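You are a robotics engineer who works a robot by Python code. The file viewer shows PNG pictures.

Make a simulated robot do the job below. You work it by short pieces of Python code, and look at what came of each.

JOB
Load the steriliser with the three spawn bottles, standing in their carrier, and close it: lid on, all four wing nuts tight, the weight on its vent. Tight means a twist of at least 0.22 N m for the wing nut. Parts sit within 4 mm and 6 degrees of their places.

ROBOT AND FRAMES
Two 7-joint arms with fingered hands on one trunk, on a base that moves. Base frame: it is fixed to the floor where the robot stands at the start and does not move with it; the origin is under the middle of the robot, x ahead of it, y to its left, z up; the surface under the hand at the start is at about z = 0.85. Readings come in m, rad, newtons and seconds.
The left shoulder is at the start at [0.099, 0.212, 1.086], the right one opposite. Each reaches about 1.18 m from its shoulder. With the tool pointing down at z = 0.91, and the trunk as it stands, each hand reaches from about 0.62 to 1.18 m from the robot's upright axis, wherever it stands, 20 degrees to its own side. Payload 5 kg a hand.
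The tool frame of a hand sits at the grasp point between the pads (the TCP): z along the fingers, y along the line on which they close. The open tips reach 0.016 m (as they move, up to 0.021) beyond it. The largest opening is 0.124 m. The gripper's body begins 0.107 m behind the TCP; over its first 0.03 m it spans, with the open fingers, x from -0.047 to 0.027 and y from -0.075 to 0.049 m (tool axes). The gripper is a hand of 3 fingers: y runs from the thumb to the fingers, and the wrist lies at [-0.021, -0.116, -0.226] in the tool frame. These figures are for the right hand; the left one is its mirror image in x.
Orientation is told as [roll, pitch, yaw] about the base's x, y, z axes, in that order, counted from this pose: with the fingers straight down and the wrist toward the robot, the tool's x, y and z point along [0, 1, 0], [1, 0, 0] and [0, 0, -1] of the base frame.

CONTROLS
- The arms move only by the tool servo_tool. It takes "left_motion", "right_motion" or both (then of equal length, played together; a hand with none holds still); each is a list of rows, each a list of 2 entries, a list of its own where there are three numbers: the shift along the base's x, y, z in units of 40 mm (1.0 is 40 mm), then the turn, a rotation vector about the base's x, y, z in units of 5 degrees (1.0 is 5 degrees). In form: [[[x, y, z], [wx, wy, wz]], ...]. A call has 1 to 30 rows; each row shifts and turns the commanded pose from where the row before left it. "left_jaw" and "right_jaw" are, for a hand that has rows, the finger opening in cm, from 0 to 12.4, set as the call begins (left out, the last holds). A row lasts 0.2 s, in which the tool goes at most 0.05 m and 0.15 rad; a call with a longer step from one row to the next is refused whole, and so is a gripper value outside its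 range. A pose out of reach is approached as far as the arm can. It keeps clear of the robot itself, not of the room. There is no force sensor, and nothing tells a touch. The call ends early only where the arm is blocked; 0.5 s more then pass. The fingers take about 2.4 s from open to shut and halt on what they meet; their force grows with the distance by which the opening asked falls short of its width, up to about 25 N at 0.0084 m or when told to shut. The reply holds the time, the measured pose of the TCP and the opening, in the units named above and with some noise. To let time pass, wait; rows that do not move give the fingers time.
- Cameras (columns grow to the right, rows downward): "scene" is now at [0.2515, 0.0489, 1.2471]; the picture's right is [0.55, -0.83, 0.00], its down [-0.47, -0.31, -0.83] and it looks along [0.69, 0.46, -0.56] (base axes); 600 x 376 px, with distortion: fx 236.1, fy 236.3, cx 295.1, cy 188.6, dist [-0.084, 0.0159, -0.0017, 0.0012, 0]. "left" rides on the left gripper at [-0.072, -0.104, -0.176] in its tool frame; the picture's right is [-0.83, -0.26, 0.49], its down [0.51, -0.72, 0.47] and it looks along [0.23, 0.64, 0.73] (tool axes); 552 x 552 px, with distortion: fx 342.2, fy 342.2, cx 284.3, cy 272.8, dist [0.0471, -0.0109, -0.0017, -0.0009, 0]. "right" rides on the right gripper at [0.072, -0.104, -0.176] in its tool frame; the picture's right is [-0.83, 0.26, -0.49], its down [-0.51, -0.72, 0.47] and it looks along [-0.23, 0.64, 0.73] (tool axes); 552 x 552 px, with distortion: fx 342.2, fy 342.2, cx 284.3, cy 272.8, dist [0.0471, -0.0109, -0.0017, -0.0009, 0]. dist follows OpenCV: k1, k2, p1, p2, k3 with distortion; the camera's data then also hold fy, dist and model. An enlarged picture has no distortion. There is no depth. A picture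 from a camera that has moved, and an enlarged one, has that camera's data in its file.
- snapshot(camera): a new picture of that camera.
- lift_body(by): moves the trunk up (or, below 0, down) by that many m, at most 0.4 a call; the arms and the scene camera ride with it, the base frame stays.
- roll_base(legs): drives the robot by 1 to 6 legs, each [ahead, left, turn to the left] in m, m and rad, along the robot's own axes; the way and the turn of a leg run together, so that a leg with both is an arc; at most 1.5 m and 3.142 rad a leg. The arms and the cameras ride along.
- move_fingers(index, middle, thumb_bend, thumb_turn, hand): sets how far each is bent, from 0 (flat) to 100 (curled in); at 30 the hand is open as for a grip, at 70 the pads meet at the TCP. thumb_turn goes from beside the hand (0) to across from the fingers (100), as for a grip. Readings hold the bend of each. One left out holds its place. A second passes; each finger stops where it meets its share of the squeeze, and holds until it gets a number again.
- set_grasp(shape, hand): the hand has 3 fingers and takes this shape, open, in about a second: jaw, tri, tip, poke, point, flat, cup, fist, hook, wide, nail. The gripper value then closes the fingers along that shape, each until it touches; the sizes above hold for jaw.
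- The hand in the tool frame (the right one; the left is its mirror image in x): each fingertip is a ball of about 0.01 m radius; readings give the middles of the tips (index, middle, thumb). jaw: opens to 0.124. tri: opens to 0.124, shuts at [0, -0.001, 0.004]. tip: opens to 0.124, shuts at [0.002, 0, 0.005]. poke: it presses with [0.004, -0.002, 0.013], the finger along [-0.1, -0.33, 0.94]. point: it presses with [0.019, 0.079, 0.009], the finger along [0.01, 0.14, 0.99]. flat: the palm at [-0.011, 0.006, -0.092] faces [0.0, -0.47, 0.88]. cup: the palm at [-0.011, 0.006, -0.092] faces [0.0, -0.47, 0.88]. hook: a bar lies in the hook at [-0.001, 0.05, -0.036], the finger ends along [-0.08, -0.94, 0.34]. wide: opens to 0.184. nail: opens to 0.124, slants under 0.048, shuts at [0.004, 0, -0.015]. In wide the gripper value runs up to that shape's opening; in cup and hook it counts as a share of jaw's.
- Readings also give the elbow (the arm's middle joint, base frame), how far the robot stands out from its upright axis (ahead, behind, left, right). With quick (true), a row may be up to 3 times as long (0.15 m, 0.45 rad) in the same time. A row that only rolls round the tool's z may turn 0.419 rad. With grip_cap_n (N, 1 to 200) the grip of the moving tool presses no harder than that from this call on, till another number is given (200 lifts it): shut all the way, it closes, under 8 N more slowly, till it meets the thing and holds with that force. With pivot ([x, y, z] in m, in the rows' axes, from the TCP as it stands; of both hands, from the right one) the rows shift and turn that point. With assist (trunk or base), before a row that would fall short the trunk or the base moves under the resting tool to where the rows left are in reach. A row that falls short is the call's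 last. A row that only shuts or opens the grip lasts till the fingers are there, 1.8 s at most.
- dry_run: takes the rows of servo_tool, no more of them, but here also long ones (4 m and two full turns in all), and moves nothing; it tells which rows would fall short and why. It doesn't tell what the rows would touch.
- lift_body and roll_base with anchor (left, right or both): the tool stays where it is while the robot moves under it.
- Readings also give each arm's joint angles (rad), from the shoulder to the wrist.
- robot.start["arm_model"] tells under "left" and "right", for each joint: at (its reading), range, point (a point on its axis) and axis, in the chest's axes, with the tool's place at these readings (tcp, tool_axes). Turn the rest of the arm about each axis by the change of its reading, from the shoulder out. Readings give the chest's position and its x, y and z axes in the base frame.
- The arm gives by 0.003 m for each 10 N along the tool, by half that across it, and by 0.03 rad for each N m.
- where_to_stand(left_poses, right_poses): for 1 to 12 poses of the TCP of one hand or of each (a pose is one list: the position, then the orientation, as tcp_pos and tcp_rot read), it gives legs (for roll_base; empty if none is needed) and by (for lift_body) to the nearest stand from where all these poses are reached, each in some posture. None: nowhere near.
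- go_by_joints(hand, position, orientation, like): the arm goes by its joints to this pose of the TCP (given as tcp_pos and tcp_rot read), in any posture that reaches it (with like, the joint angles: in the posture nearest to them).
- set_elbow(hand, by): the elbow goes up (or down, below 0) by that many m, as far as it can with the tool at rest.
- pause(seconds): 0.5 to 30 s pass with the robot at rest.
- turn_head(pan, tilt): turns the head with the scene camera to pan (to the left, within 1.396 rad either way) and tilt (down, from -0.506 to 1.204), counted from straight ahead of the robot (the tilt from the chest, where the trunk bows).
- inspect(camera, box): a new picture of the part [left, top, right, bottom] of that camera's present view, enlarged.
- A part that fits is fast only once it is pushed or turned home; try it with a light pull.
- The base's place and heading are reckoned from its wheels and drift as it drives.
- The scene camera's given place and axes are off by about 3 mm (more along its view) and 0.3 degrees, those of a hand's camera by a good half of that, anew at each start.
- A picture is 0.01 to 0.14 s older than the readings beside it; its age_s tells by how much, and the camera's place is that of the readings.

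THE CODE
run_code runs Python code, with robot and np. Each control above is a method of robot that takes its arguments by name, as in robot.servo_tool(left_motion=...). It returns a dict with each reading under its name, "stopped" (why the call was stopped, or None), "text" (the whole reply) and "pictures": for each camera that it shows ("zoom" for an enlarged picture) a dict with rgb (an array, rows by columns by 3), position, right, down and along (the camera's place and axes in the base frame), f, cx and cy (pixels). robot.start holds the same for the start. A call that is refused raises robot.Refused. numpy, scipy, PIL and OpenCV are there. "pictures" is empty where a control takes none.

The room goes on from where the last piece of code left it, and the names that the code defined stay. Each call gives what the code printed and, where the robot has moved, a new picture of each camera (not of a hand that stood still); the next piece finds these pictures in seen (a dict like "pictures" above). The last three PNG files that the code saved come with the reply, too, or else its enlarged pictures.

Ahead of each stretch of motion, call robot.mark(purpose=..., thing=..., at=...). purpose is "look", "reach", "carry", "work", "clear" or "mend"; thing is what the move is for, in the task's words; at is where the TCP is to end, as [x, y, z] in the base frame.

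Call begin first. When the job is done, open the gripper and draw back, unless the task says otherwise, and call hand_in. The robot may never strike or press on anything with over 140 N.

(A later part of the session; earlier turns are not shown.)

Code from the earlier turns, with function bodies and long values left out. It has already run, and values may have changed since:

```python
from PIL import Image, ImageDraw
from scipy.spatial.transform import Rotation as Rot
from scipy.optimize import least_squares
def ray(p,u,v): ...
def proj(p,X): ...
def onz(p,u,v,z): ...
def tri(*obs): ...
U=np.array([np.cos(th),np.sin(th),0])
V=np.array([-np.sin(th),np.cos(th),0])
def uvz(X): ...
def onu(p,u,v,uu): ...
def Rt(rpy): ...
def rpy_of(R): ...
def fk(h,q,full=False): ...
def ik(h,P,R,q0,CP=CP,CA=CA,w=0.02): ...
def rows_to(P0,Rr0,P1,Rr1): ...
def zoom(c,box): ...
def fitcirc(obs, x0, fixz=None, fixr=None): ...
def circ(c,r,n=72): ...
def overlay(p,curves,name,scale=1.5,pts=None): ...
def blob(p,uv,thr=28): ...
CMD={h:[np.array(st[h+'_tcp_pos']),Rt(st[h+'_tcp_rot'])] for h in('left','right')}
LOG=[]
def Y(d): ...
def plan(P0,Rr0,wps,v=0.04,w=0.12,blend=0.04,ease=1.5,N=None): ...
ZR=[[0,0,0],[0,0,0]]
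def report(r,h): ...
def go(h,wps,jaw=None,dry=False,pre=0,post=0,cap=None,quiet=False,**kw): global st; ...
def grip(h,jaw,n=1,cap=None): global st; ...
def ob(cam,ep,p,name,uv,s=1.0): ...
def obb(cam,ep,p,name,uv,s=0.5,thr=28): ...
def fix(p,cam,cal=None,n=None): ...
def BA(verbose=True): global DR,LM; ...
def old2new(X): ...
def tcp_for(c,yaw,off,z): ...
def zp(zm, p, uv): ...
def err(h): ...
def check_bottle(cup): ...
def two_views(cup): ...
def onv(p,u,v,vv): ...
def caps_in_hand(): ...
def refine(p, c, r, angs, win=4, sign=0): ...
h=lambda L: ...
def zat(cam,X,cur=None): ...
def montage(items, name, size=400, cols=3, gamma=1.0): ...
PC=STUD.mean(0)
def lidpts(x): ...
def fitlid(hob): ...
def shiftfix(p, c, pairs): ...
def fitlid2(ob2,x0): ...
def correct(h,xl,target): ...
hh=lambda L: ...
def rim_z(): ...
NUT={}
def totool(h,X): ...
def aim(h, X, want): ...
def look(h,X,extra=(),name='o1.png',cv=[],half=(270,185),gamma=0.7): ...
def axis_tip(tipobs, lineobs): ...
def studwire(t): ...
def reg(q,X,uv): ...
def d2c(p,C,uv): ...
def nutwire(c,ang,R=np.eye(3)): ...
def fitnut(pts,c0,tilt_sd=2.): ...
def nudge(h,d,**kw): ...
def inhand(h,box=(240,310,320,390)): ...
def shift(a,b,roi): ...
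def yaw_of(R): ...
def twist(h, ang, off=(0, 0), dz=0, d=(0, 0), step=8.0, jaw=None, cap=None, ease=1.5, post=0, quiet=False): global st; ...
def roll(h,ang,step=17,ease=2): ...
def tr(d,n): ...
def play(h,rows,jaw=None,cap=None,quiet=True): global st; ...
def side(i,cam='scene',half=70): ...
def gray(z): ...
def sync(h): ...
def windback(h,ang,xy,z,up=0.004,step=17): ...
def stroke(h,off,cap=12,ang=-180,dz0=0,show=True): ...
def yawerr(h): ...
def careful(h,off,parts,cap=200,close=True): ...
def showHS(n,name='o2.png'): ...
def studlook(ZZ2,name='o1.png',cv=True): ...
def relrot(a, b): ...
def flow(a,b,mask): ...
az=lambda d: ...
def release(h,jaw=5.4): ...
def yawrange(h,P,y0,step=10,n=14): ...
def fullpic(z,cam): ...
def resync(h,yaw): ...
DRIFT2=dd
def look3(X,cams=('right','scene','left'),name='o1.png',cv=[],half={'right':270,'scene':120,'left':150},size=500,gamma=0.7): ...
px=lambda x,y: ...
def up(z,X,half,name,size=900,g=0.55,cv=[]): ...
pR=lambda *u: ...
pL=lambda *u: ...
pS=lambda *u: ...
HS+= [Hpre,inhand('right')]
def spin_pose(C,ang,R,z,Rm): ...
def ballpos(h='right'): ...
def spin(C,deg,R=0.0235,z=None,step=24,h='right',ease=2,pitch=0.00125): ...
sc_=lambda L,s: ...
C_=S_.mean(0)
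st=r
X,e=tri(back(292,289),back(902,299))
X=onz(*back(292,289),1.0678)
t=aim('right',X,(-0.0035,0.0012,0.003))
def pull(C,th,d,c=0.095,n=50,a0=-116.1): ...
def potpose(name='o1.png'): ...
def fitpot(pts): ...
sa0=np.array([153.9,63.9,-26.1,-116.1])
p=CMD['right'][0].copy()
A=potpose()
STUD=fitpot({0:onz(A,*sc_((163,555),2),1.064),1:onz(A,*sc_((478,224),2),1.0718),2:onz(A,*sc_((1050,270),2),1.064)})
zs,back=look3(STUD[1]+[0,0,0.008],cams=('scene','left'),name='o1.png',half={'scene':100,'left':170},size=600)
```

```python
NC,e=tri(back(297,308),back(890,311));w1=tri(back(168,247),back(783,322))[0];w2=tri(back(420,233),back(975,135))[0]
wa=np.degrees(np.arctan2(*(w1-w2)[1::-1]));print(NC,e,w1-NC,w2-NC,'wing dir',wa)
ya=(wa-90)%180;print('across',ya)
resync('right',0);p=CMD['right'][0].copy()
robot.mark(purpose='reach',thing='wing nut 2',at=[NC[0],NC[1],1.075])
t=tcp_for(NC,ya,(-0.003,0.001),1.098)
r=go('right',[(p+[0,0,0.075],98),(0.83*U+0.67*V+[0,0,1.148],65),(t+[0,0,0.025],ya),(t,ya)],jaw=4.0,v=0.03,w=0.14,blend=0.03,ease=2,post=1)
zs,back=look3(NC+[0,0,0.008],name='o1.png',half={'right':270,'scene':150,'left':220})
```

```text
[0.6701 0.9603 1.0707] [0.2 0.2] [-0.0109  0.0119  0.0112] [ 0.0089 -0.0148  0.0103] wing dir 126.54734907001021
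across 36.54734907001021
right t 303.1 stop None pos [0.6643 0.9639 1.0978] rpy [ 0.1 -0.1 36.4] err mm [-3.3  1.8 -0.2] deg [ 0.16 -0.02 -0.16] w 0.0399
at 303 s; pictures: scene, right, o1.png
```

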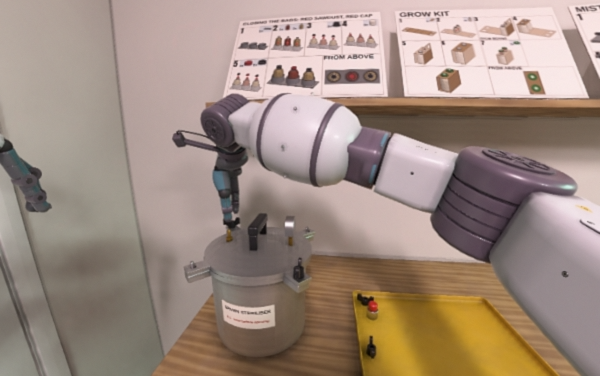

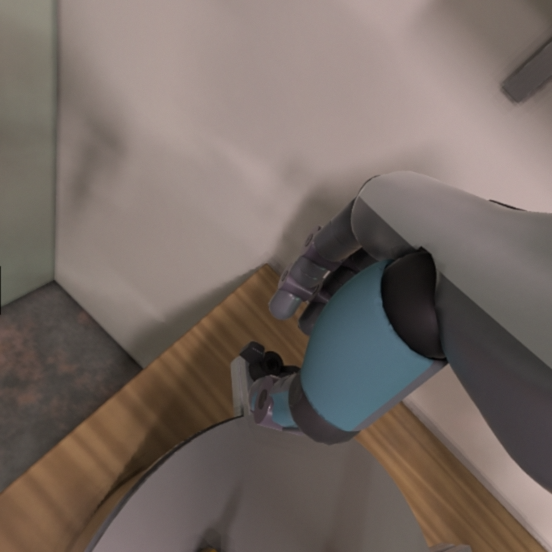

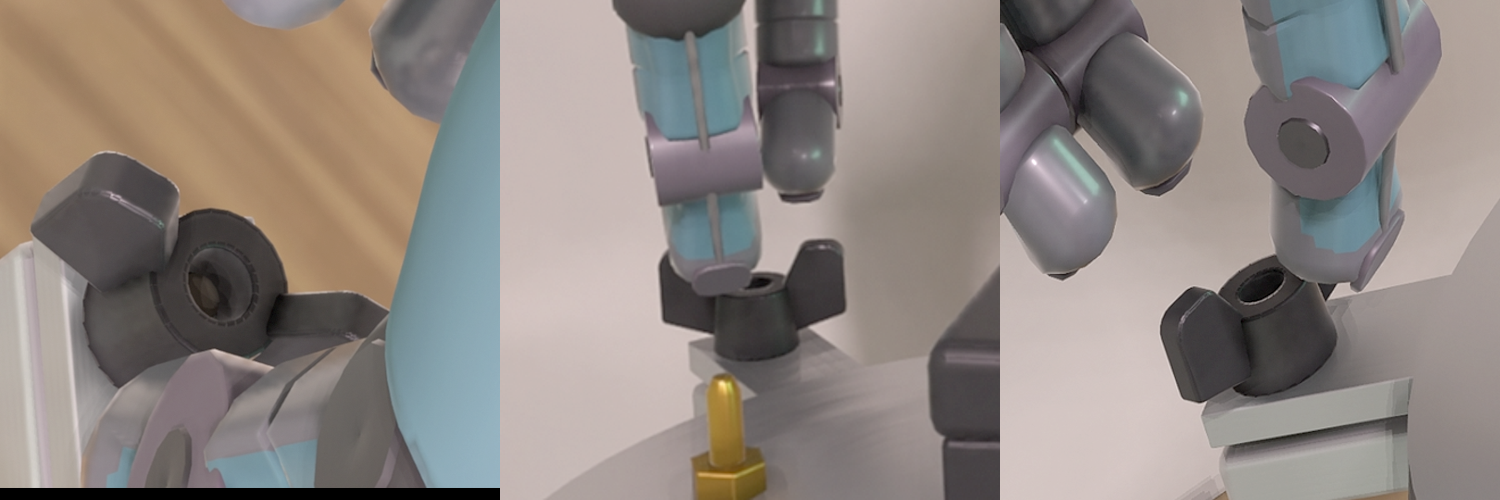

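```python
resync('right',0)
X,e=tri(back(219,283),back(757,283),back(1260,288));print(X,e,totool('right',X),totool('right',onz(*back(219,283),X[2])))
X=(X+onz(*back(219,283),X[2]))/2
OFF=(-0.0035,0.0012)
t=aim('right',X,(*OFF,0.003))
go('right',[([t[0],t[1],1.090],None),(t,None)],v=0.008,blend=0.004)
robot.mark(purpose='work',thing='wing nut 2',at=list(t))
play('right',[ZR],jaw=0,cap=12,quiet=False);print(st['right_fingertips']);HS.append(inhand('right'))
AXS=[np.array(st['right_tcp_pos'])+Rt(st['right_tcp_rot'])@[*OFF,0]]
y=yaw_of(CMD['right'][1]);twist('right',-46-y,off=OFF,dz=-0.0003,step=8.4);HS.append(inhand('right'));showHS(2)
AXS.append(np.array(st['right_tcp_pos'])+Rt(st['right_tcp_rot'])@[*OFF,0]);print(AXS)
zs,back=look3(NC,cams=('scene','left'),name='o1.png',half={'scene':100,'left':170},size=600)
```

```text
[0.6703 0.9596 1.0703] [0.8 0.3 0.9] [-0.007   0.0022  0.0275] [-0.0072  0.0014  0.0275]
right t 304.5 stop None pos [0.6688 0.9609 1.0736] rpy [ 0.1 -0.1 36.4] err mm [ 1.9 -0.5  0.3] deg [0. 0. 0.] w 0.0399
right t 306.6 stop None pos [0.6685 0.961  1.0734] rpy [ 0.1 -0.1 36.4] err mm [ 1.6 -0.4  0.1] deg [0. 0. 0.] w 0.008
[[0.0085, 0.0121, 0.0049], [-0.017, 0.0095, 0.0041], [-0.0006, -0.0189, 0.004]]
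right t 309.4 stop None pos [0.6722 0.9609 1.0736] rpy [ -0.1   0.  -46. ] err mm [ 0.5 -1.7  0.6] deg [-0.04  0.2   0.05] w 0.0078
   tips [[0.0079, 0.0078, 0.0042], [-0.0161, 0.0113, 0.006], [-0.0009, -0.0179, 0.003]]
[array([0.6715, 0.9589, 1.0734]), array([0.6705, 0.9576, 1.0736])]
at 309 s; pictures: scene, right, o2.png, o1.png
```

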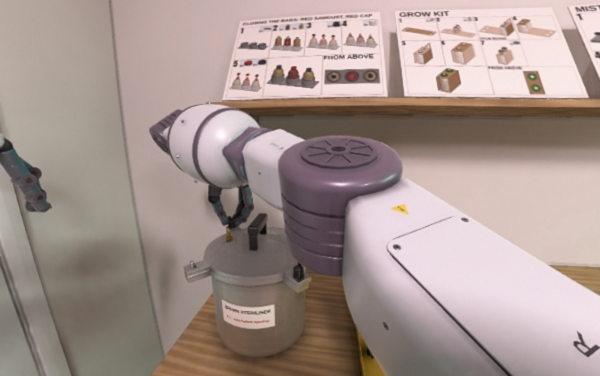

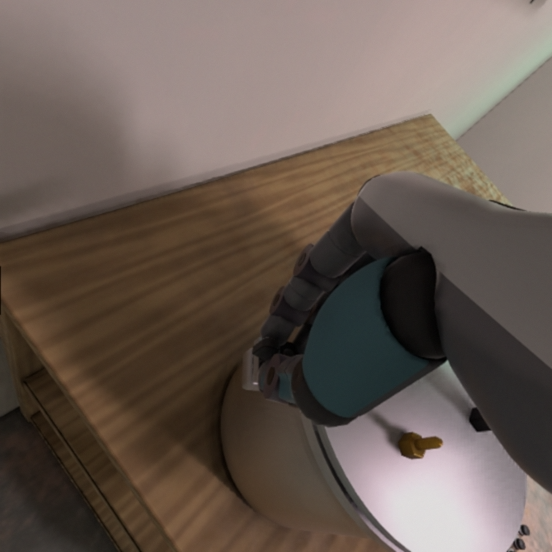

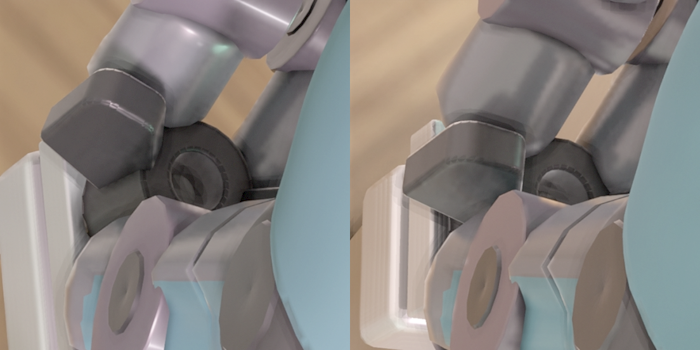

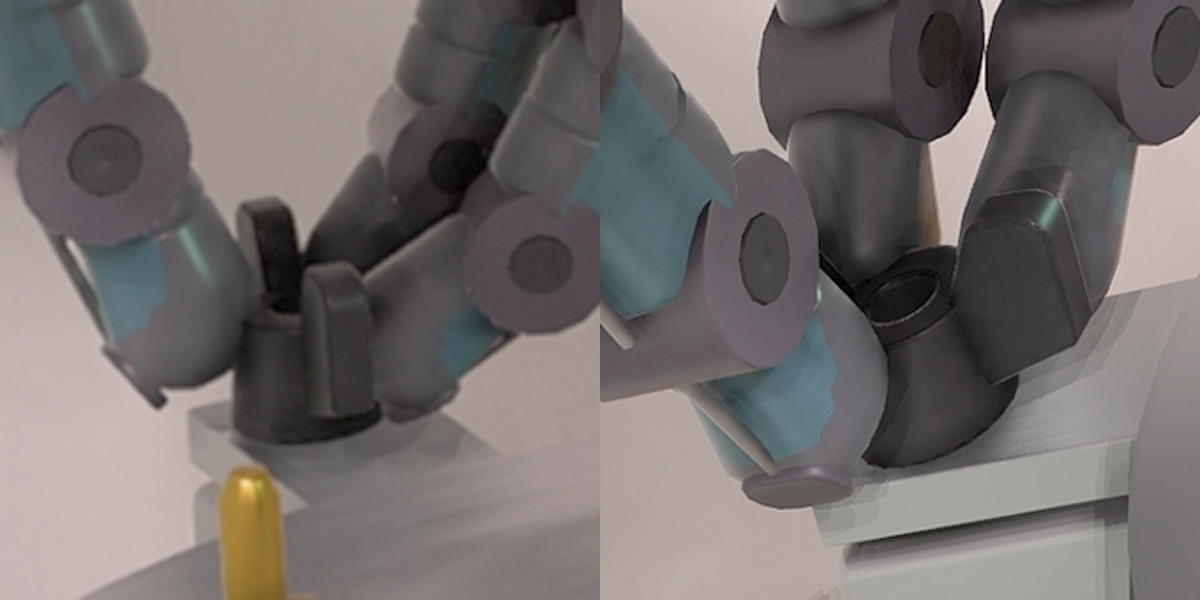

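```python
AX=np.array([0.6706,0.9587])
def wb(h,yaw,AX,z,off=OFF,up=0.003,step=15):
    P=CMD[h][0].copy();play(h,[ZR]+tr([0,0,up],1),jaw=5.4)
    e=(err(h)+np.array(LOG[-2][h+'_tcp_pos'])-P)/2;t=tcp_for(AX,yaw,off,z);d=t-(CMD[h][0]+e)
    ang=(yaw-yaw_of(CMD[h][1]))%360
    return play(h,roll(h,ang,step)+tr(d,1),quiet=False)
wb('right',108,AX,1.0725)
z=zoom('scene',[215,85,335,160]);Image.fromarray(z['rgb']).resize((1200,754),Image.BICUBIC).save('o2.png');zq=fix(z,'scene')
Pq,Rq,pts=fk('right',st['right_joint angles'],True);Wc=np.array(st['chest position'])+np.array(st['chest axes']).T@pts[5];print('wrist',uvz(Wc))
zs,back=look3(NC,name='o1.png',half={'right':270,'scene':100,'left':170})
```

```text
right t 314.7 stop None pos [0.6685 0.9566 1.0729] rpy [  0.1  -0.5 108.2] err mm [ 3.1 -1.1  1.1] deg [0.34 0.05 0.23] w 0.0532
wrist [0.9402 0.6082 1.2981]
at 315 s; pictures: scene, right, o2.png, o1.png
```

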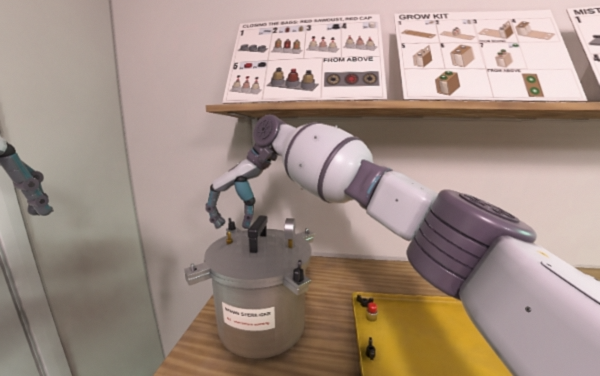

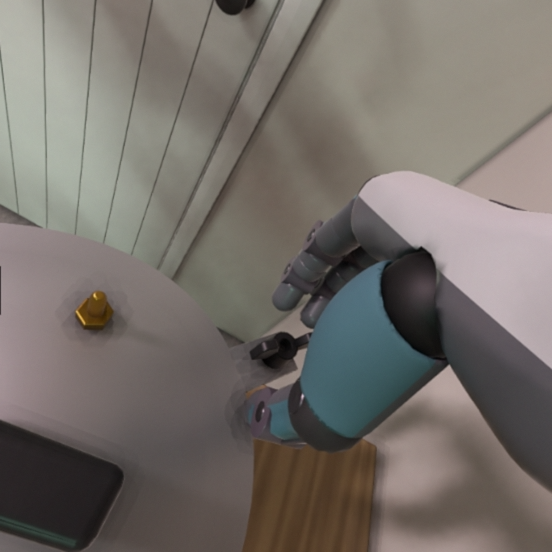

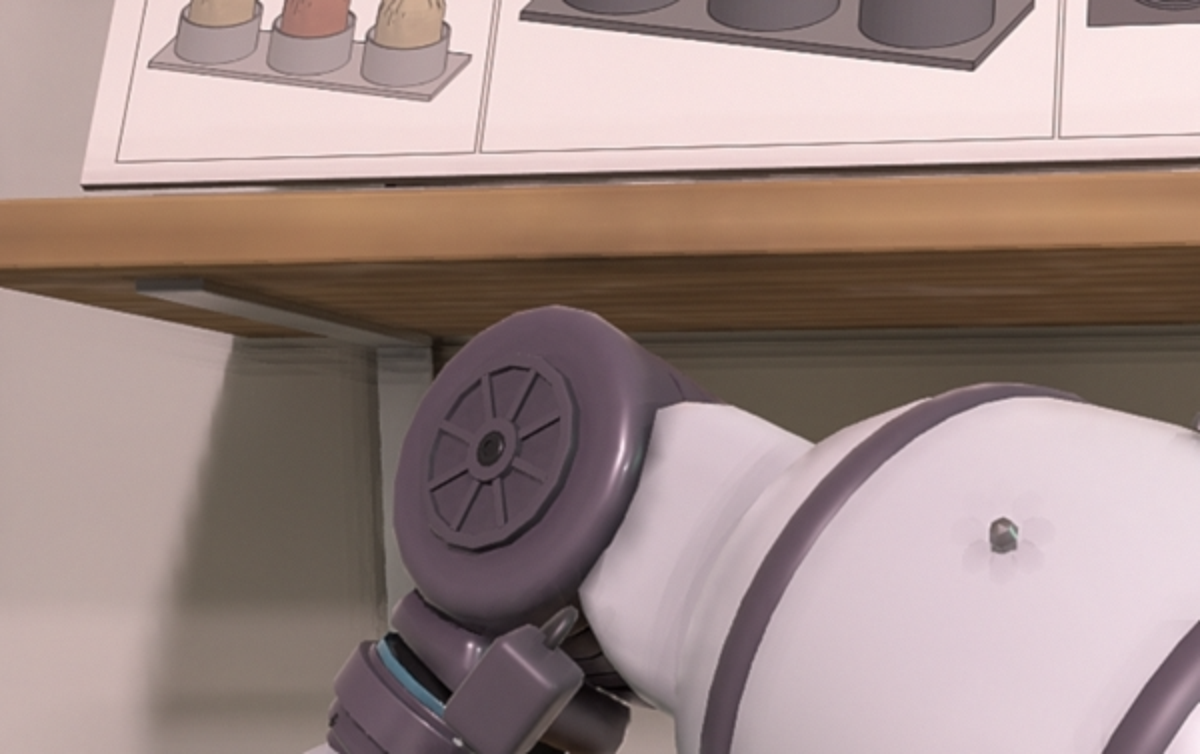

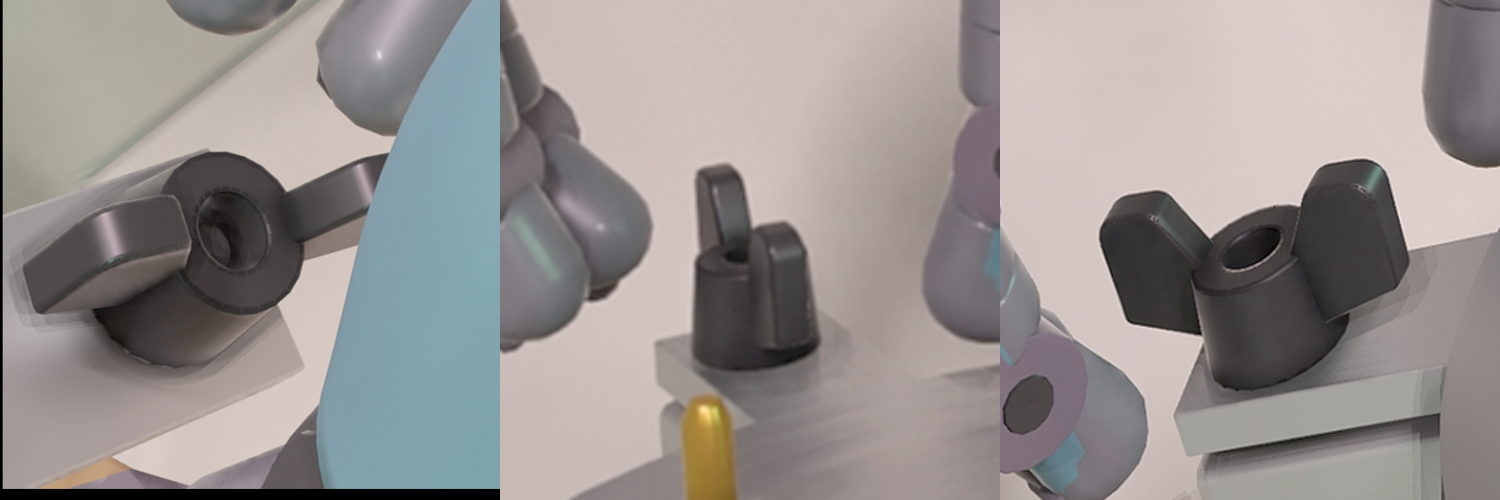

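```python
X,e=tri(back(233,229),back(747,256),back(1253,248));Xr=onz(*back(233,229),X[2]);print(X,e,totool('right',X),totool('right',Xr))
def gapview(tag=''):
    z=fix(zat('left',STUD[1]-[0,0,0.012]),'left');GV.append((z,STUD[1]-[0,0,0.008],170,[]))
GV=[];gapview()
AX=(X+Xr)[:2]/2;print(AX)
e=err('right');t=tcp_for(AX,135,OFF,1.072)
play('right',roll('right',27,step=12,ease=1)+tr(t-np.array(st['right_tcp_pos']),1),quiet=False)
def careful(h,off,parts,cap=200,close=True,lim=0.6):
    if close: play(h,[ZR],jaw=0,cap=cap)
    t0=np.array(st[h+'_fingertips']);e0=yawerr(h);HS.append(inhand(h));print('start',t0[:,:2].ravel()*1000,round(e0,2),st[h+'_gripper_width'],st[h+'_tcp_pos']);done=0
    for a in parts:
        r=twist(h,a,off=off,dz=0.0006*a/180,step=8.4,ease=1,quiet=True);done+=a
        t=np.array(r[h+'_fingertips']);HS.append(inhand(h))
        print(done,t[:,:2].ravel()*1000,'yaw err',round(yawerr(h),2),'w',r[h+'_gripper_width'],'pos',r[h+'_tcp_pos'],'err',(err(h)*1000).round(1))
        if (t[1,1]-t[2,1])>0.0325 or abs(t[2,0])>0.0035 or yawerr(h)-e0>lim: return done,True
    return done,False
n0=len(HS);done,stall=careful('right',OFF,[-45,-45,-45,-46]);print(done,stall)
showHS(len(HS)-n0);gapview();_=montage(GV[-2:],'o1.png',600,2,0.7)
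```

```text
[0.6677 0.9597 1.0716] [0.7 1.  0.7] [-0.0002  0.0031  0.0013] [0.0002 0.0038 0.0013]
[0.6674 0.9599]
right t 316.2 stop None pos [0.6646 0.9568 1.0701] rpy [ -0.1  -0.2 135. ] err mm [ 1.9 -0.9 -0.8] deg [ 0.2  -0.04 -0.01] w 0.0532
start [  7.7  10.9 -15.2  12.9   0.2 -16.8] -0.01 0.0092 [0.6634, 0.9575, 1.0704]
-45 [  9.3   7.5 -15.9  15.2  -0.4 -15.1] yaw err 0.13 w 0.0087 pos [0.6622, 0.9574, 1.0714] err [ 1.4 -2.4  0.6]
-90 [  8.1   7.6 -15.8  14.9  -0.8 -13.8] yaw err 0.32 w 0.0089 pos [0.6626, 0.9624, 1.0719] err [ 1.6 -0.2  1.3]
-135 [  9.2   7.7 -16.1  13.6   0.8 -13.5] yaw err -0.06 w 0.0088 pos [0.6654, 0.9649, 1.0731] err [2.3 0.4 2.6]
-181 [  8.9   7.  -14.8  15.5   1.1 -13.1] yaw err -0.01 w 0.0075 pos [0.6705, 0.9635, 1.0705] err [ 4.5 -0.8  0.2]
-181 False
at 326 s; pictures: scene, right, o2.png, o1.png
```

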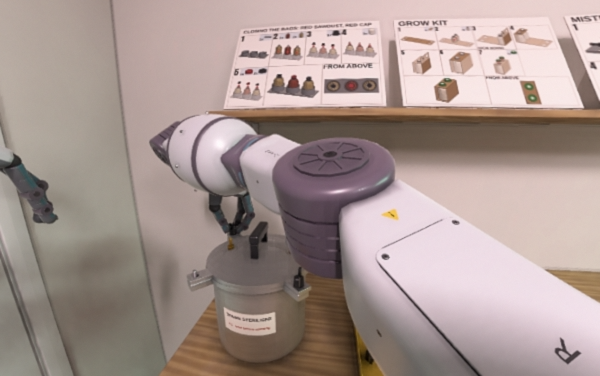

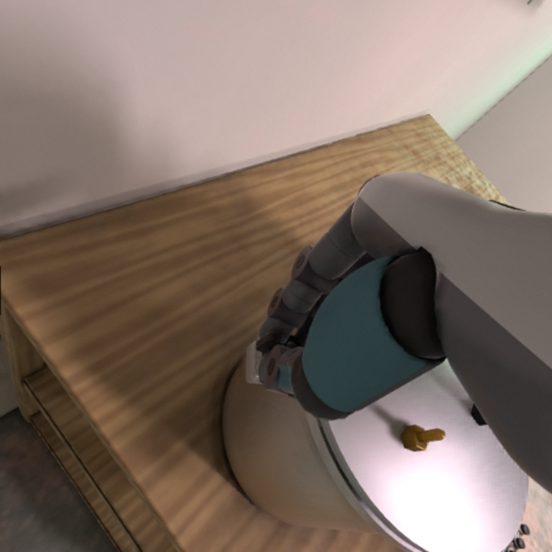

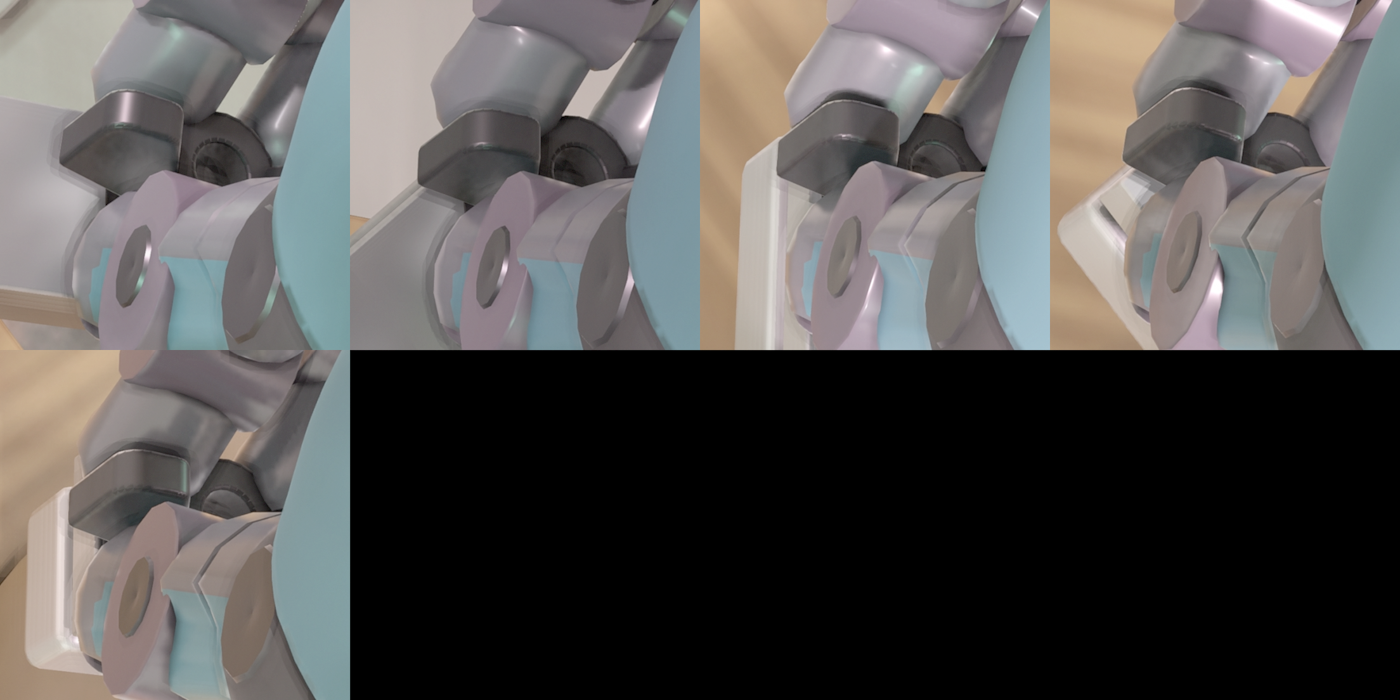

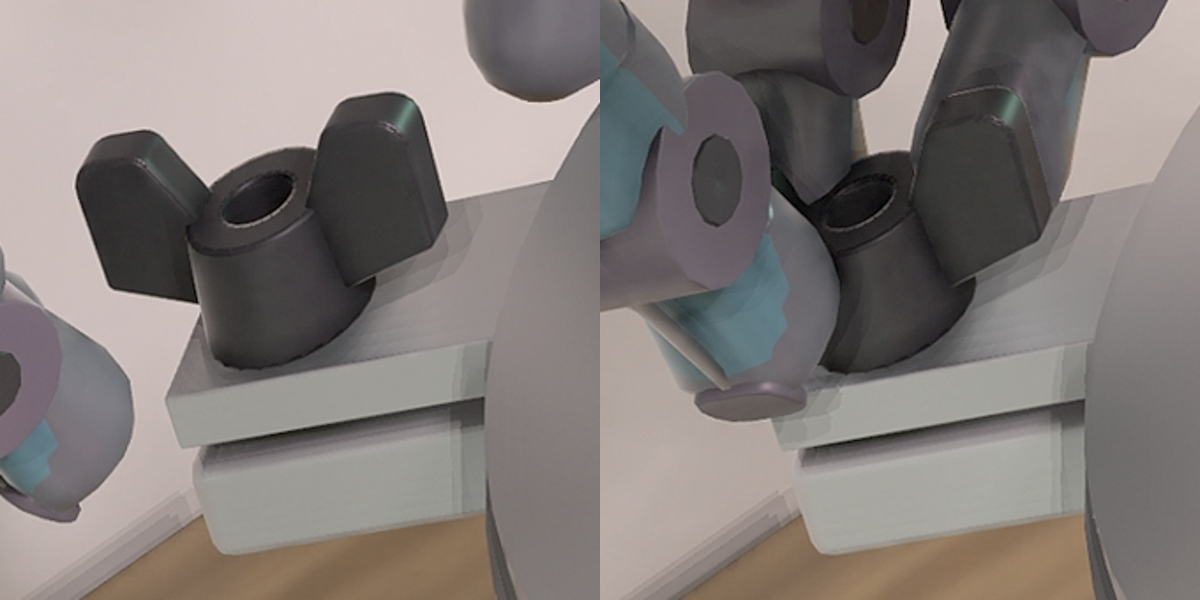

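```python
AX=np.array([0.6672,0.9601])
for k in range(2):
    wb('right',137,AX,1.0718-0.0005*k);gapview()
    n0=len(HS);done,stall=careful('right',OFF,[-61,-61,-62]);print(done,stall)
    if stall:break
showHS(min(8,len(HS)-n0+4*k));gapview();_=montage(GV[-3:],'o1.png',500,3,0.7)
```

```text
right t 332.2 stop None pos [0.6648 0.9562 1.071 ] rpy [  0.1  -0.2 137. ] err mm [ 2.6 -0.7  0.3] deg [ 0.08  0.08 -0.01] w 0.0552
start [  8.7  10.4 -15.7  14.2  -0.1 -20.5] -0.01 0.0083 [0.6629, 0.9577, 1.0719]
-61 [  7.9   6.  -15.7  14.2   0.3 -15.1] yaw err 0.32 w 0.0071 pos [0.6608, 0.9596, 1.0704] err [ 0.7 -0.3 -0.1]
-122 [  8.9   6.4 -15.6  15.1  -0.2 -14.1] yaw err 0.24 w 0.0065 pos [0.6638, 0.9643, 1.0714] err [2.1 1.  1.1]
-184 [  9.7   4.9 -15.3  14.4  -0.2 -14.1] yaw err 0.19 w 0.0061 pos [0.6679, 0.9642, 1.0706] err [2.4 0.7 0.5]
-184 False
right t 347.9 stop None pos [0.6654 0.9545 1.0725] rpy [  0.2  -0.1 137.1] err mm [ 1.7 -2.1  2.6] deg [-0.08  0.08  0.11] w 0.0533
start [  9.   14.6 -14.7  18.1   0.7 -11.3] 0.22 0.0131 [0.6649, 0.9543, 1.0724]
-61 [  9.4  13.4 -16.   16.8   0.5 -12.3] yaw err 0.55 w 0.0114 pos [0.6609, 0.9579, 1.0723] err [-0.6 -1.7  2.6]
-122 [  7.7  13.4 -16.   16.8  -0.9 -13.3] yaw err 0.59 w 0.0114 pos [0.6623, 0.9624, 1.0732] err [-0.8 -0.6  3.7]
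-184 [  8.8  13.2 -15.8  18.4   0.  -11. ] yaw err 0.13 w 0.0123 pos [0.669, 0.9649, 1.0714] err [2.1 1.7 2.1]
-184 False
at 358 s; pictures: scene, right, o2.png, o1.png
```

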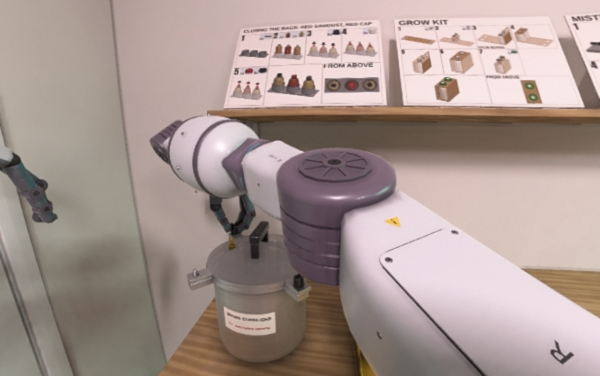

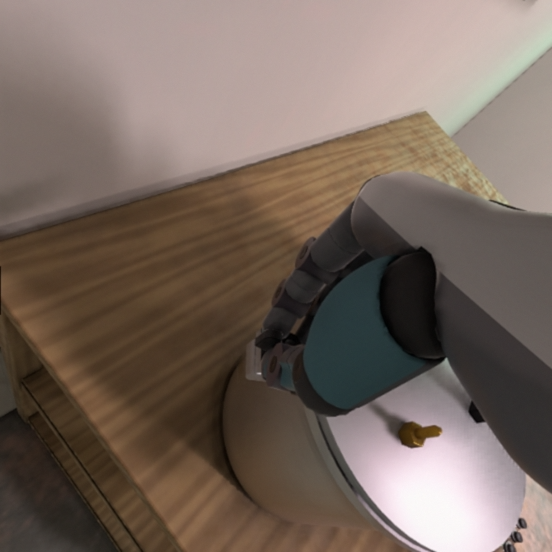

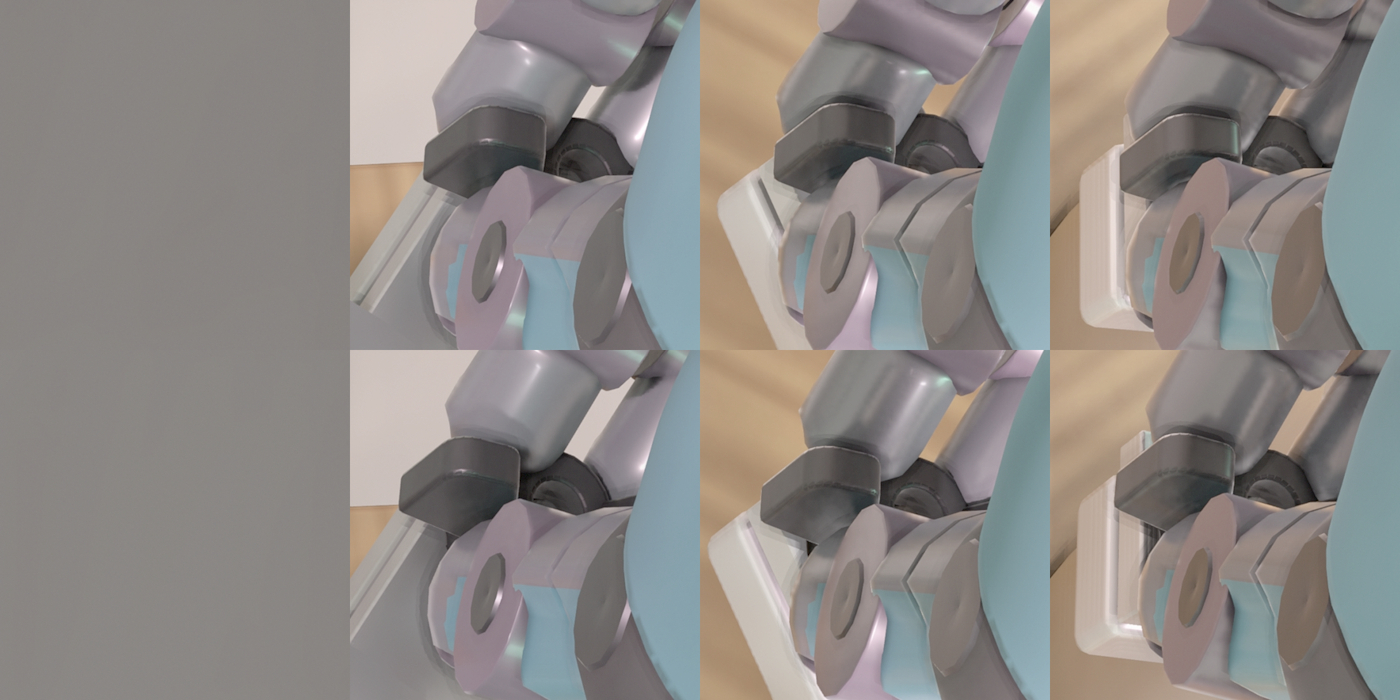

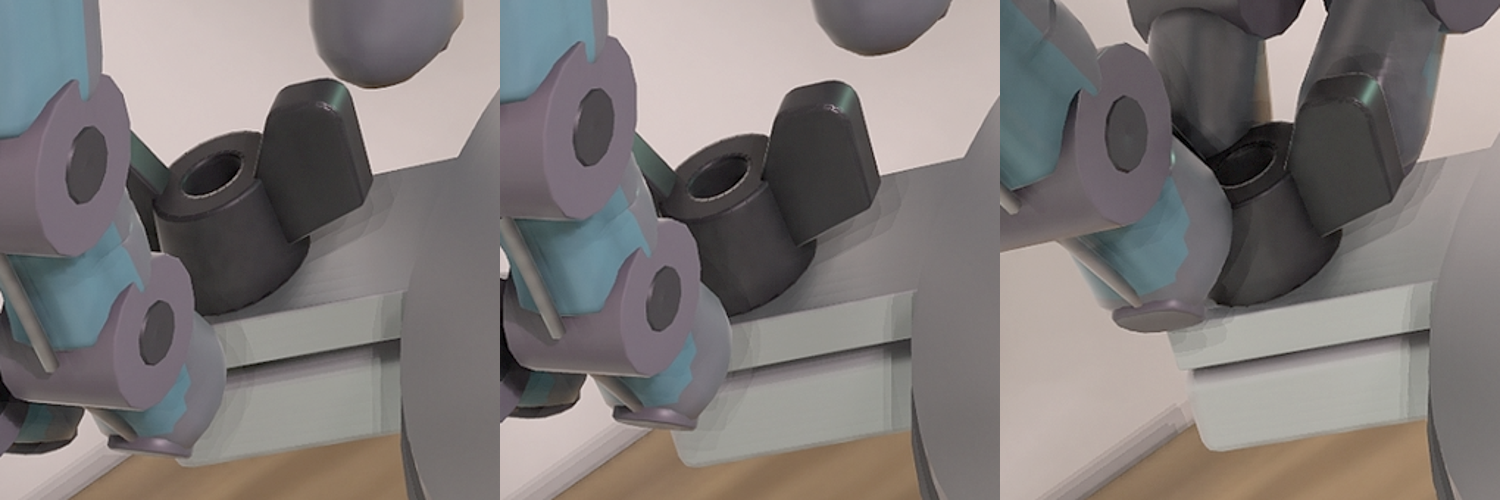

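```python
AX=np.array([0.6664,0.9603])
wb('right',137,AX,1.0708);gapview()
n0=len(HS);done,stall=careful('right',OFF,[-61,-45,-40,-38]);print(done,stall)
showHS(len(HS)-n0-1);gapview();_=montage(GV[-3:],'o1.png',500,3,0.7)
```

```text
right t 364.2 stop None pos [0.6651 0.9553 1.0697] rpy [  0.   -0.2 137.1] err mm [ 2.1 -0.9  1.3] deg [0.16 0.01 0.11] w 0.055
start [  8.9   9.9 -15.9  11.5   0.2 -20.4] 0.22 0.0113 [0.6651, 0.9552, 1.0696]
-61 [  8.3   4.5 -15.9  13.4  -0.8 -16.3] yaw err 0.15 w 0.0053 pos [0.6639, 0.9595, 1.0716] err [3.  0.2 3.4]
-106 [  7.8  -6.2 -14.2  21.  -10.  -16.6] yaw err 2.06 w 0.007 pos [0.6659, 0.9623, 1.0719] err [4.2 0.3 3.9]
-106 True
at 371 s; pictures: scene, right, o2.png, o1.png
```

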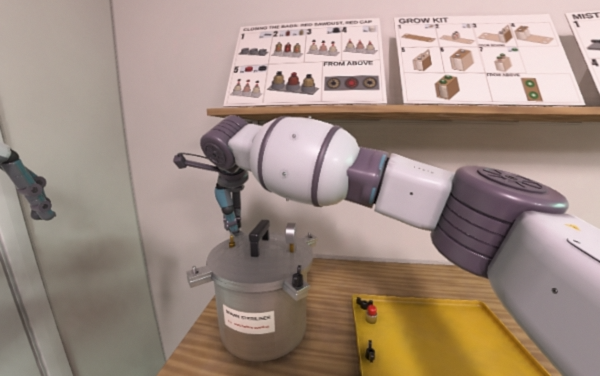

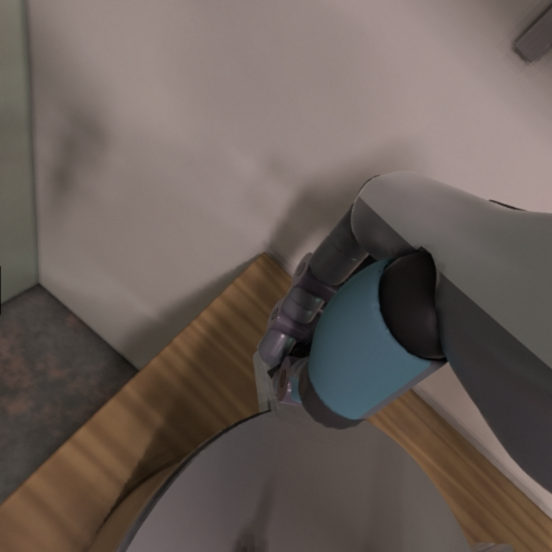

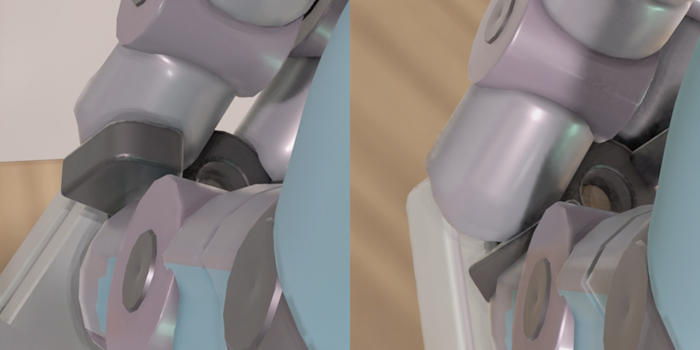

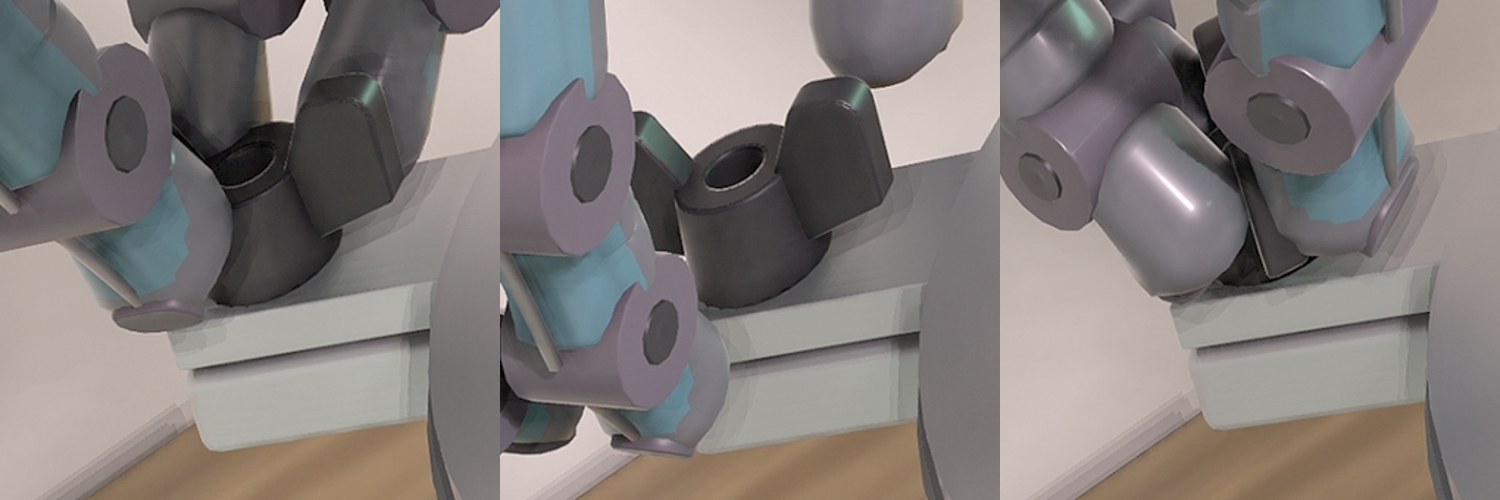

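```python
release('right',jaw=5.0)
print(st['right_fingertips'])
ZZ2=[('scene',0),('scene',1),('scene',2),('left',0),('left',1),('scene',3)]
raw,back=studlook(ZZ2)
```

```text
spring-back deg [-0.69  0.24 -2.01] -> N m 1.17 shift mm [-1.6 -0.7 -1. ] joints [ 0.005 -0.01  -0.005 -0.009 -0.004 -0.025  0.028]
[[0.0083, 0.0355, 0.0052], [-0.0159, 0.0351, 0.0047], [0.0006, -0.036, 0.0041]]
at 374 s; pictures: scene, right, o1.png
```

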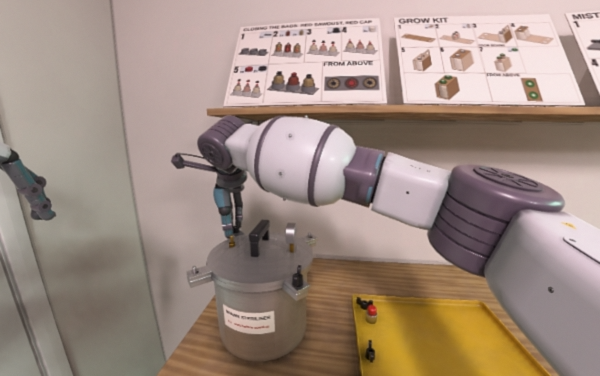

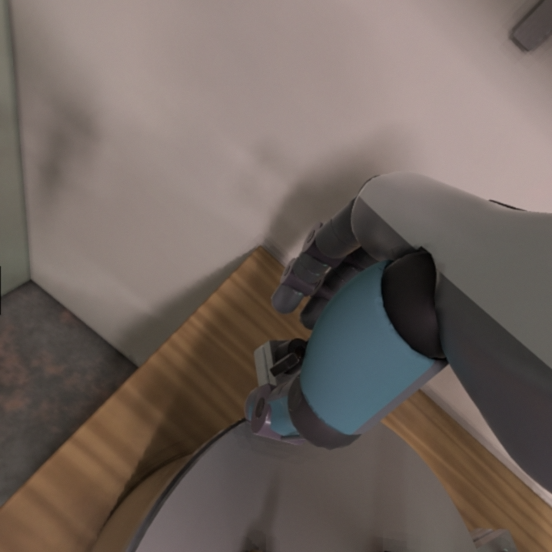

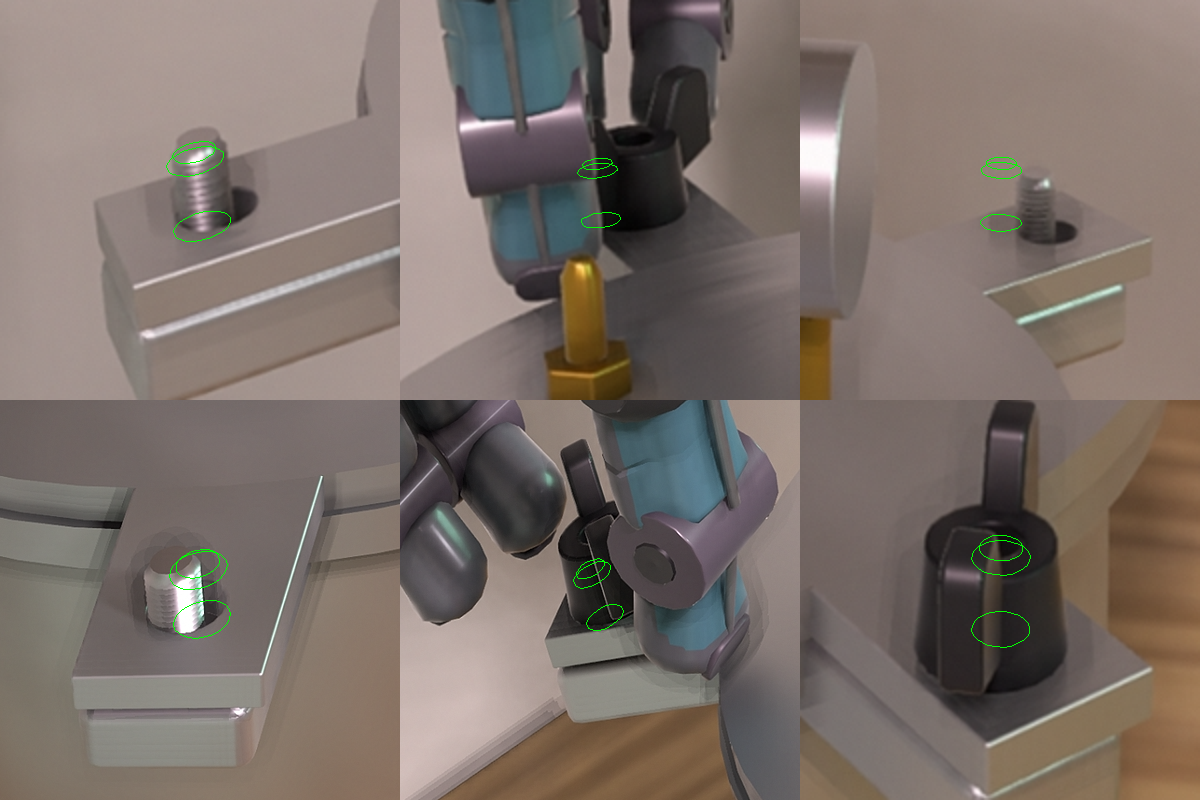

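```python
resync('right',0);p=CMD['right'][0].copy()
c2=NUT[2][0]+DRIFT2;a2=NUT[2][1]
robot.mark(purpose='clear',thing='wing nut 2',at=list(p+[0,0,0.07]))
go('right',[(p+[0,0,0.04],None)],v=0.02,ease=1)
robot.mark(purpose='reach',thing='wing nut 3',at=[c2[0],c2[1],0.875])
wp=[(0.86*U+0.68*V+[0,0,1.152],28),(0.79*U+0.40*V+[0,0,1.14],18),(c2+[0,0,0.075],a2)]
go('right',wp,dry=True,v=0.04)
r=go('right',wp,v=0.04,ease=2,blend=0.05)
r=robot.set_grasp(shape='tip',hand='right');st=r;LOG.append(r)
t=tcp_for(c2,a2,(0.001,0),0.905)
r=go('right',[(t,a2)],jaw=5.8,v=0.008,pre=2,post=1);print(r['right_fingertips'],r['right_bend'])
zs,back=look('right',c2,cv=nutwire(c2,a2))
```

```text
right t 375.0 stop None pos [0.6627 0.9621 1.1112] rpy [ 0.  -0.3 31.1] err mm [-1.6  0.5  0.3] deg [0. 0. 0.] w 0.0501
16 every row is in reach
right fingertips at the last pose, as now bent (base frame): [[0.65, 0.592, 0.94], [0.656, 0.569, 0.94], [0.584, 0.566, 0.942]]
right t 378.7 stop None pos [0.6181 0.5731 0.9434] rpy [ 0.1  0.1 14.8] err mm [-0.4 -2.  -2.4] deg [0.1  0.08 0.34] w 0.0501
right t 383.3 stop None pos [0.618  0.5742 0.9062] rpy [ 0.1  0.2 14.8] err mm [-0.8  0.1  1.2] deg [0.07 0.2  0.34] w 0.0578
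[[0.0001, 0.0389, 0.0054], [-0.0125, -0.0035, -0.0575], [-0.0002, -0.0399, 0.0029]] [51.0, 93.0, 52.0, 100.0]
at 383 s; pictures: scene, right, o1.png
```

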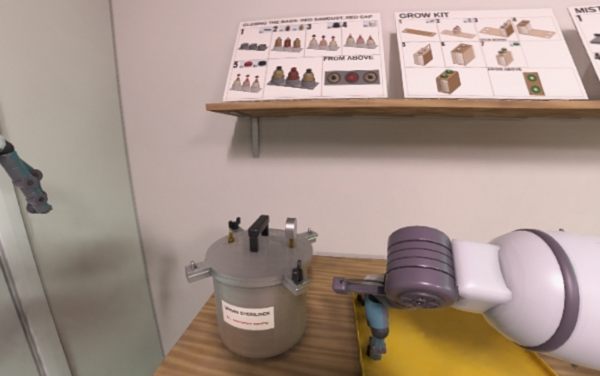

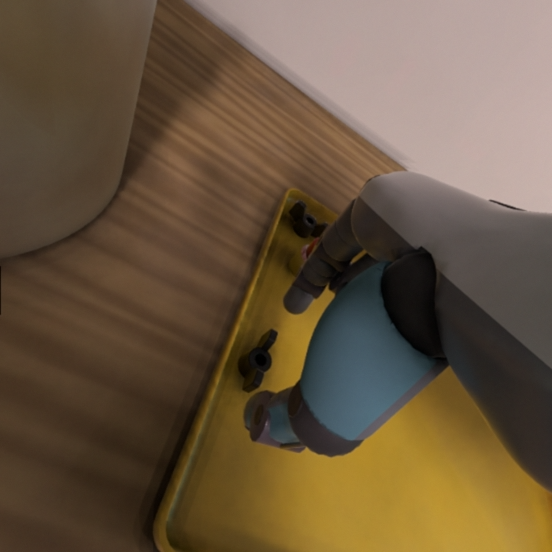

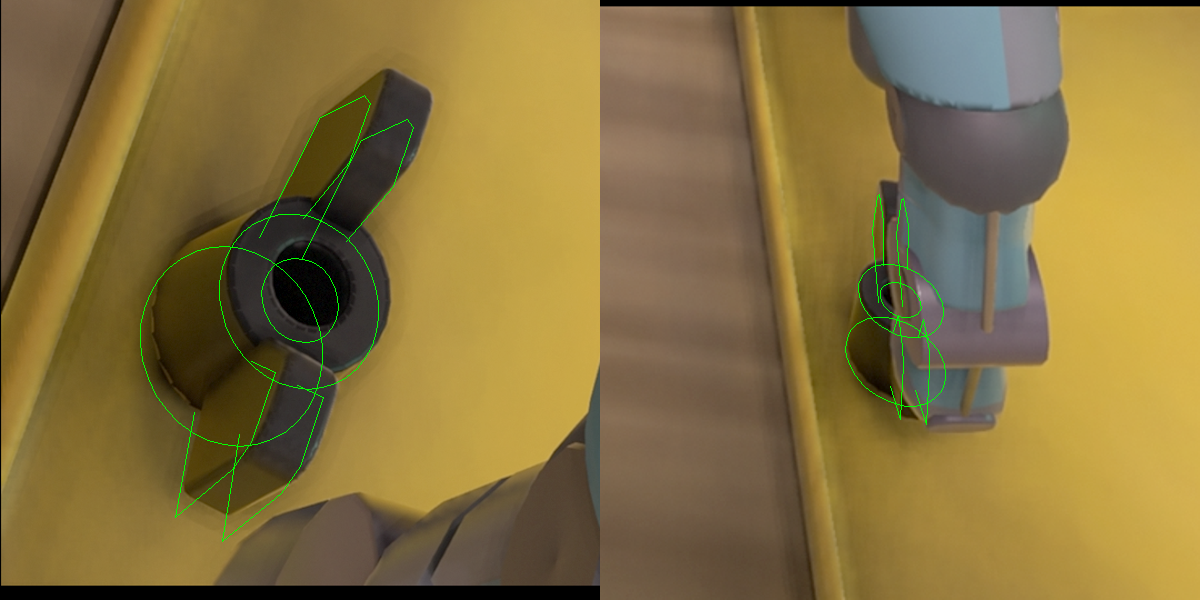

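```python
X=onz(*back(310,283),0.8708);print(X,totool('right',X),st['right_tcp_pos'],st['right_tcp_rot'],st['right_fingertips'],err('right'))
print(NUT)
zs,back=look('right',X)
```

```text
[0.6206 0.5752 0.8708] [0.0003 0.0029 0.0354] [0.618, 0.5742, 0.9062] [0.002, 0.003, 0.258] [[0.0001, 0.0389, 0.0054], [-0.0125, -0.0035, -0.0575], [-0.0002, -0.0399, 0.0029]] [-0.0008  0.0001  0.0012]
{1: (array([0.5542, 0.5504, 0.8708]), np.float64(143.3405402092464)), 2: (array([0.6166, 0.578 , 0.8708]), np.float64(14.445247388227386)), 3: (array([0.6798, 0.5894, 0.8708]), np.float64(20.025680453633434)), 4: (array([0.7714, 0.6171, 0.8708]), np.float64(92.33653999205934))}
at 383 s; pictures: o1.png
```

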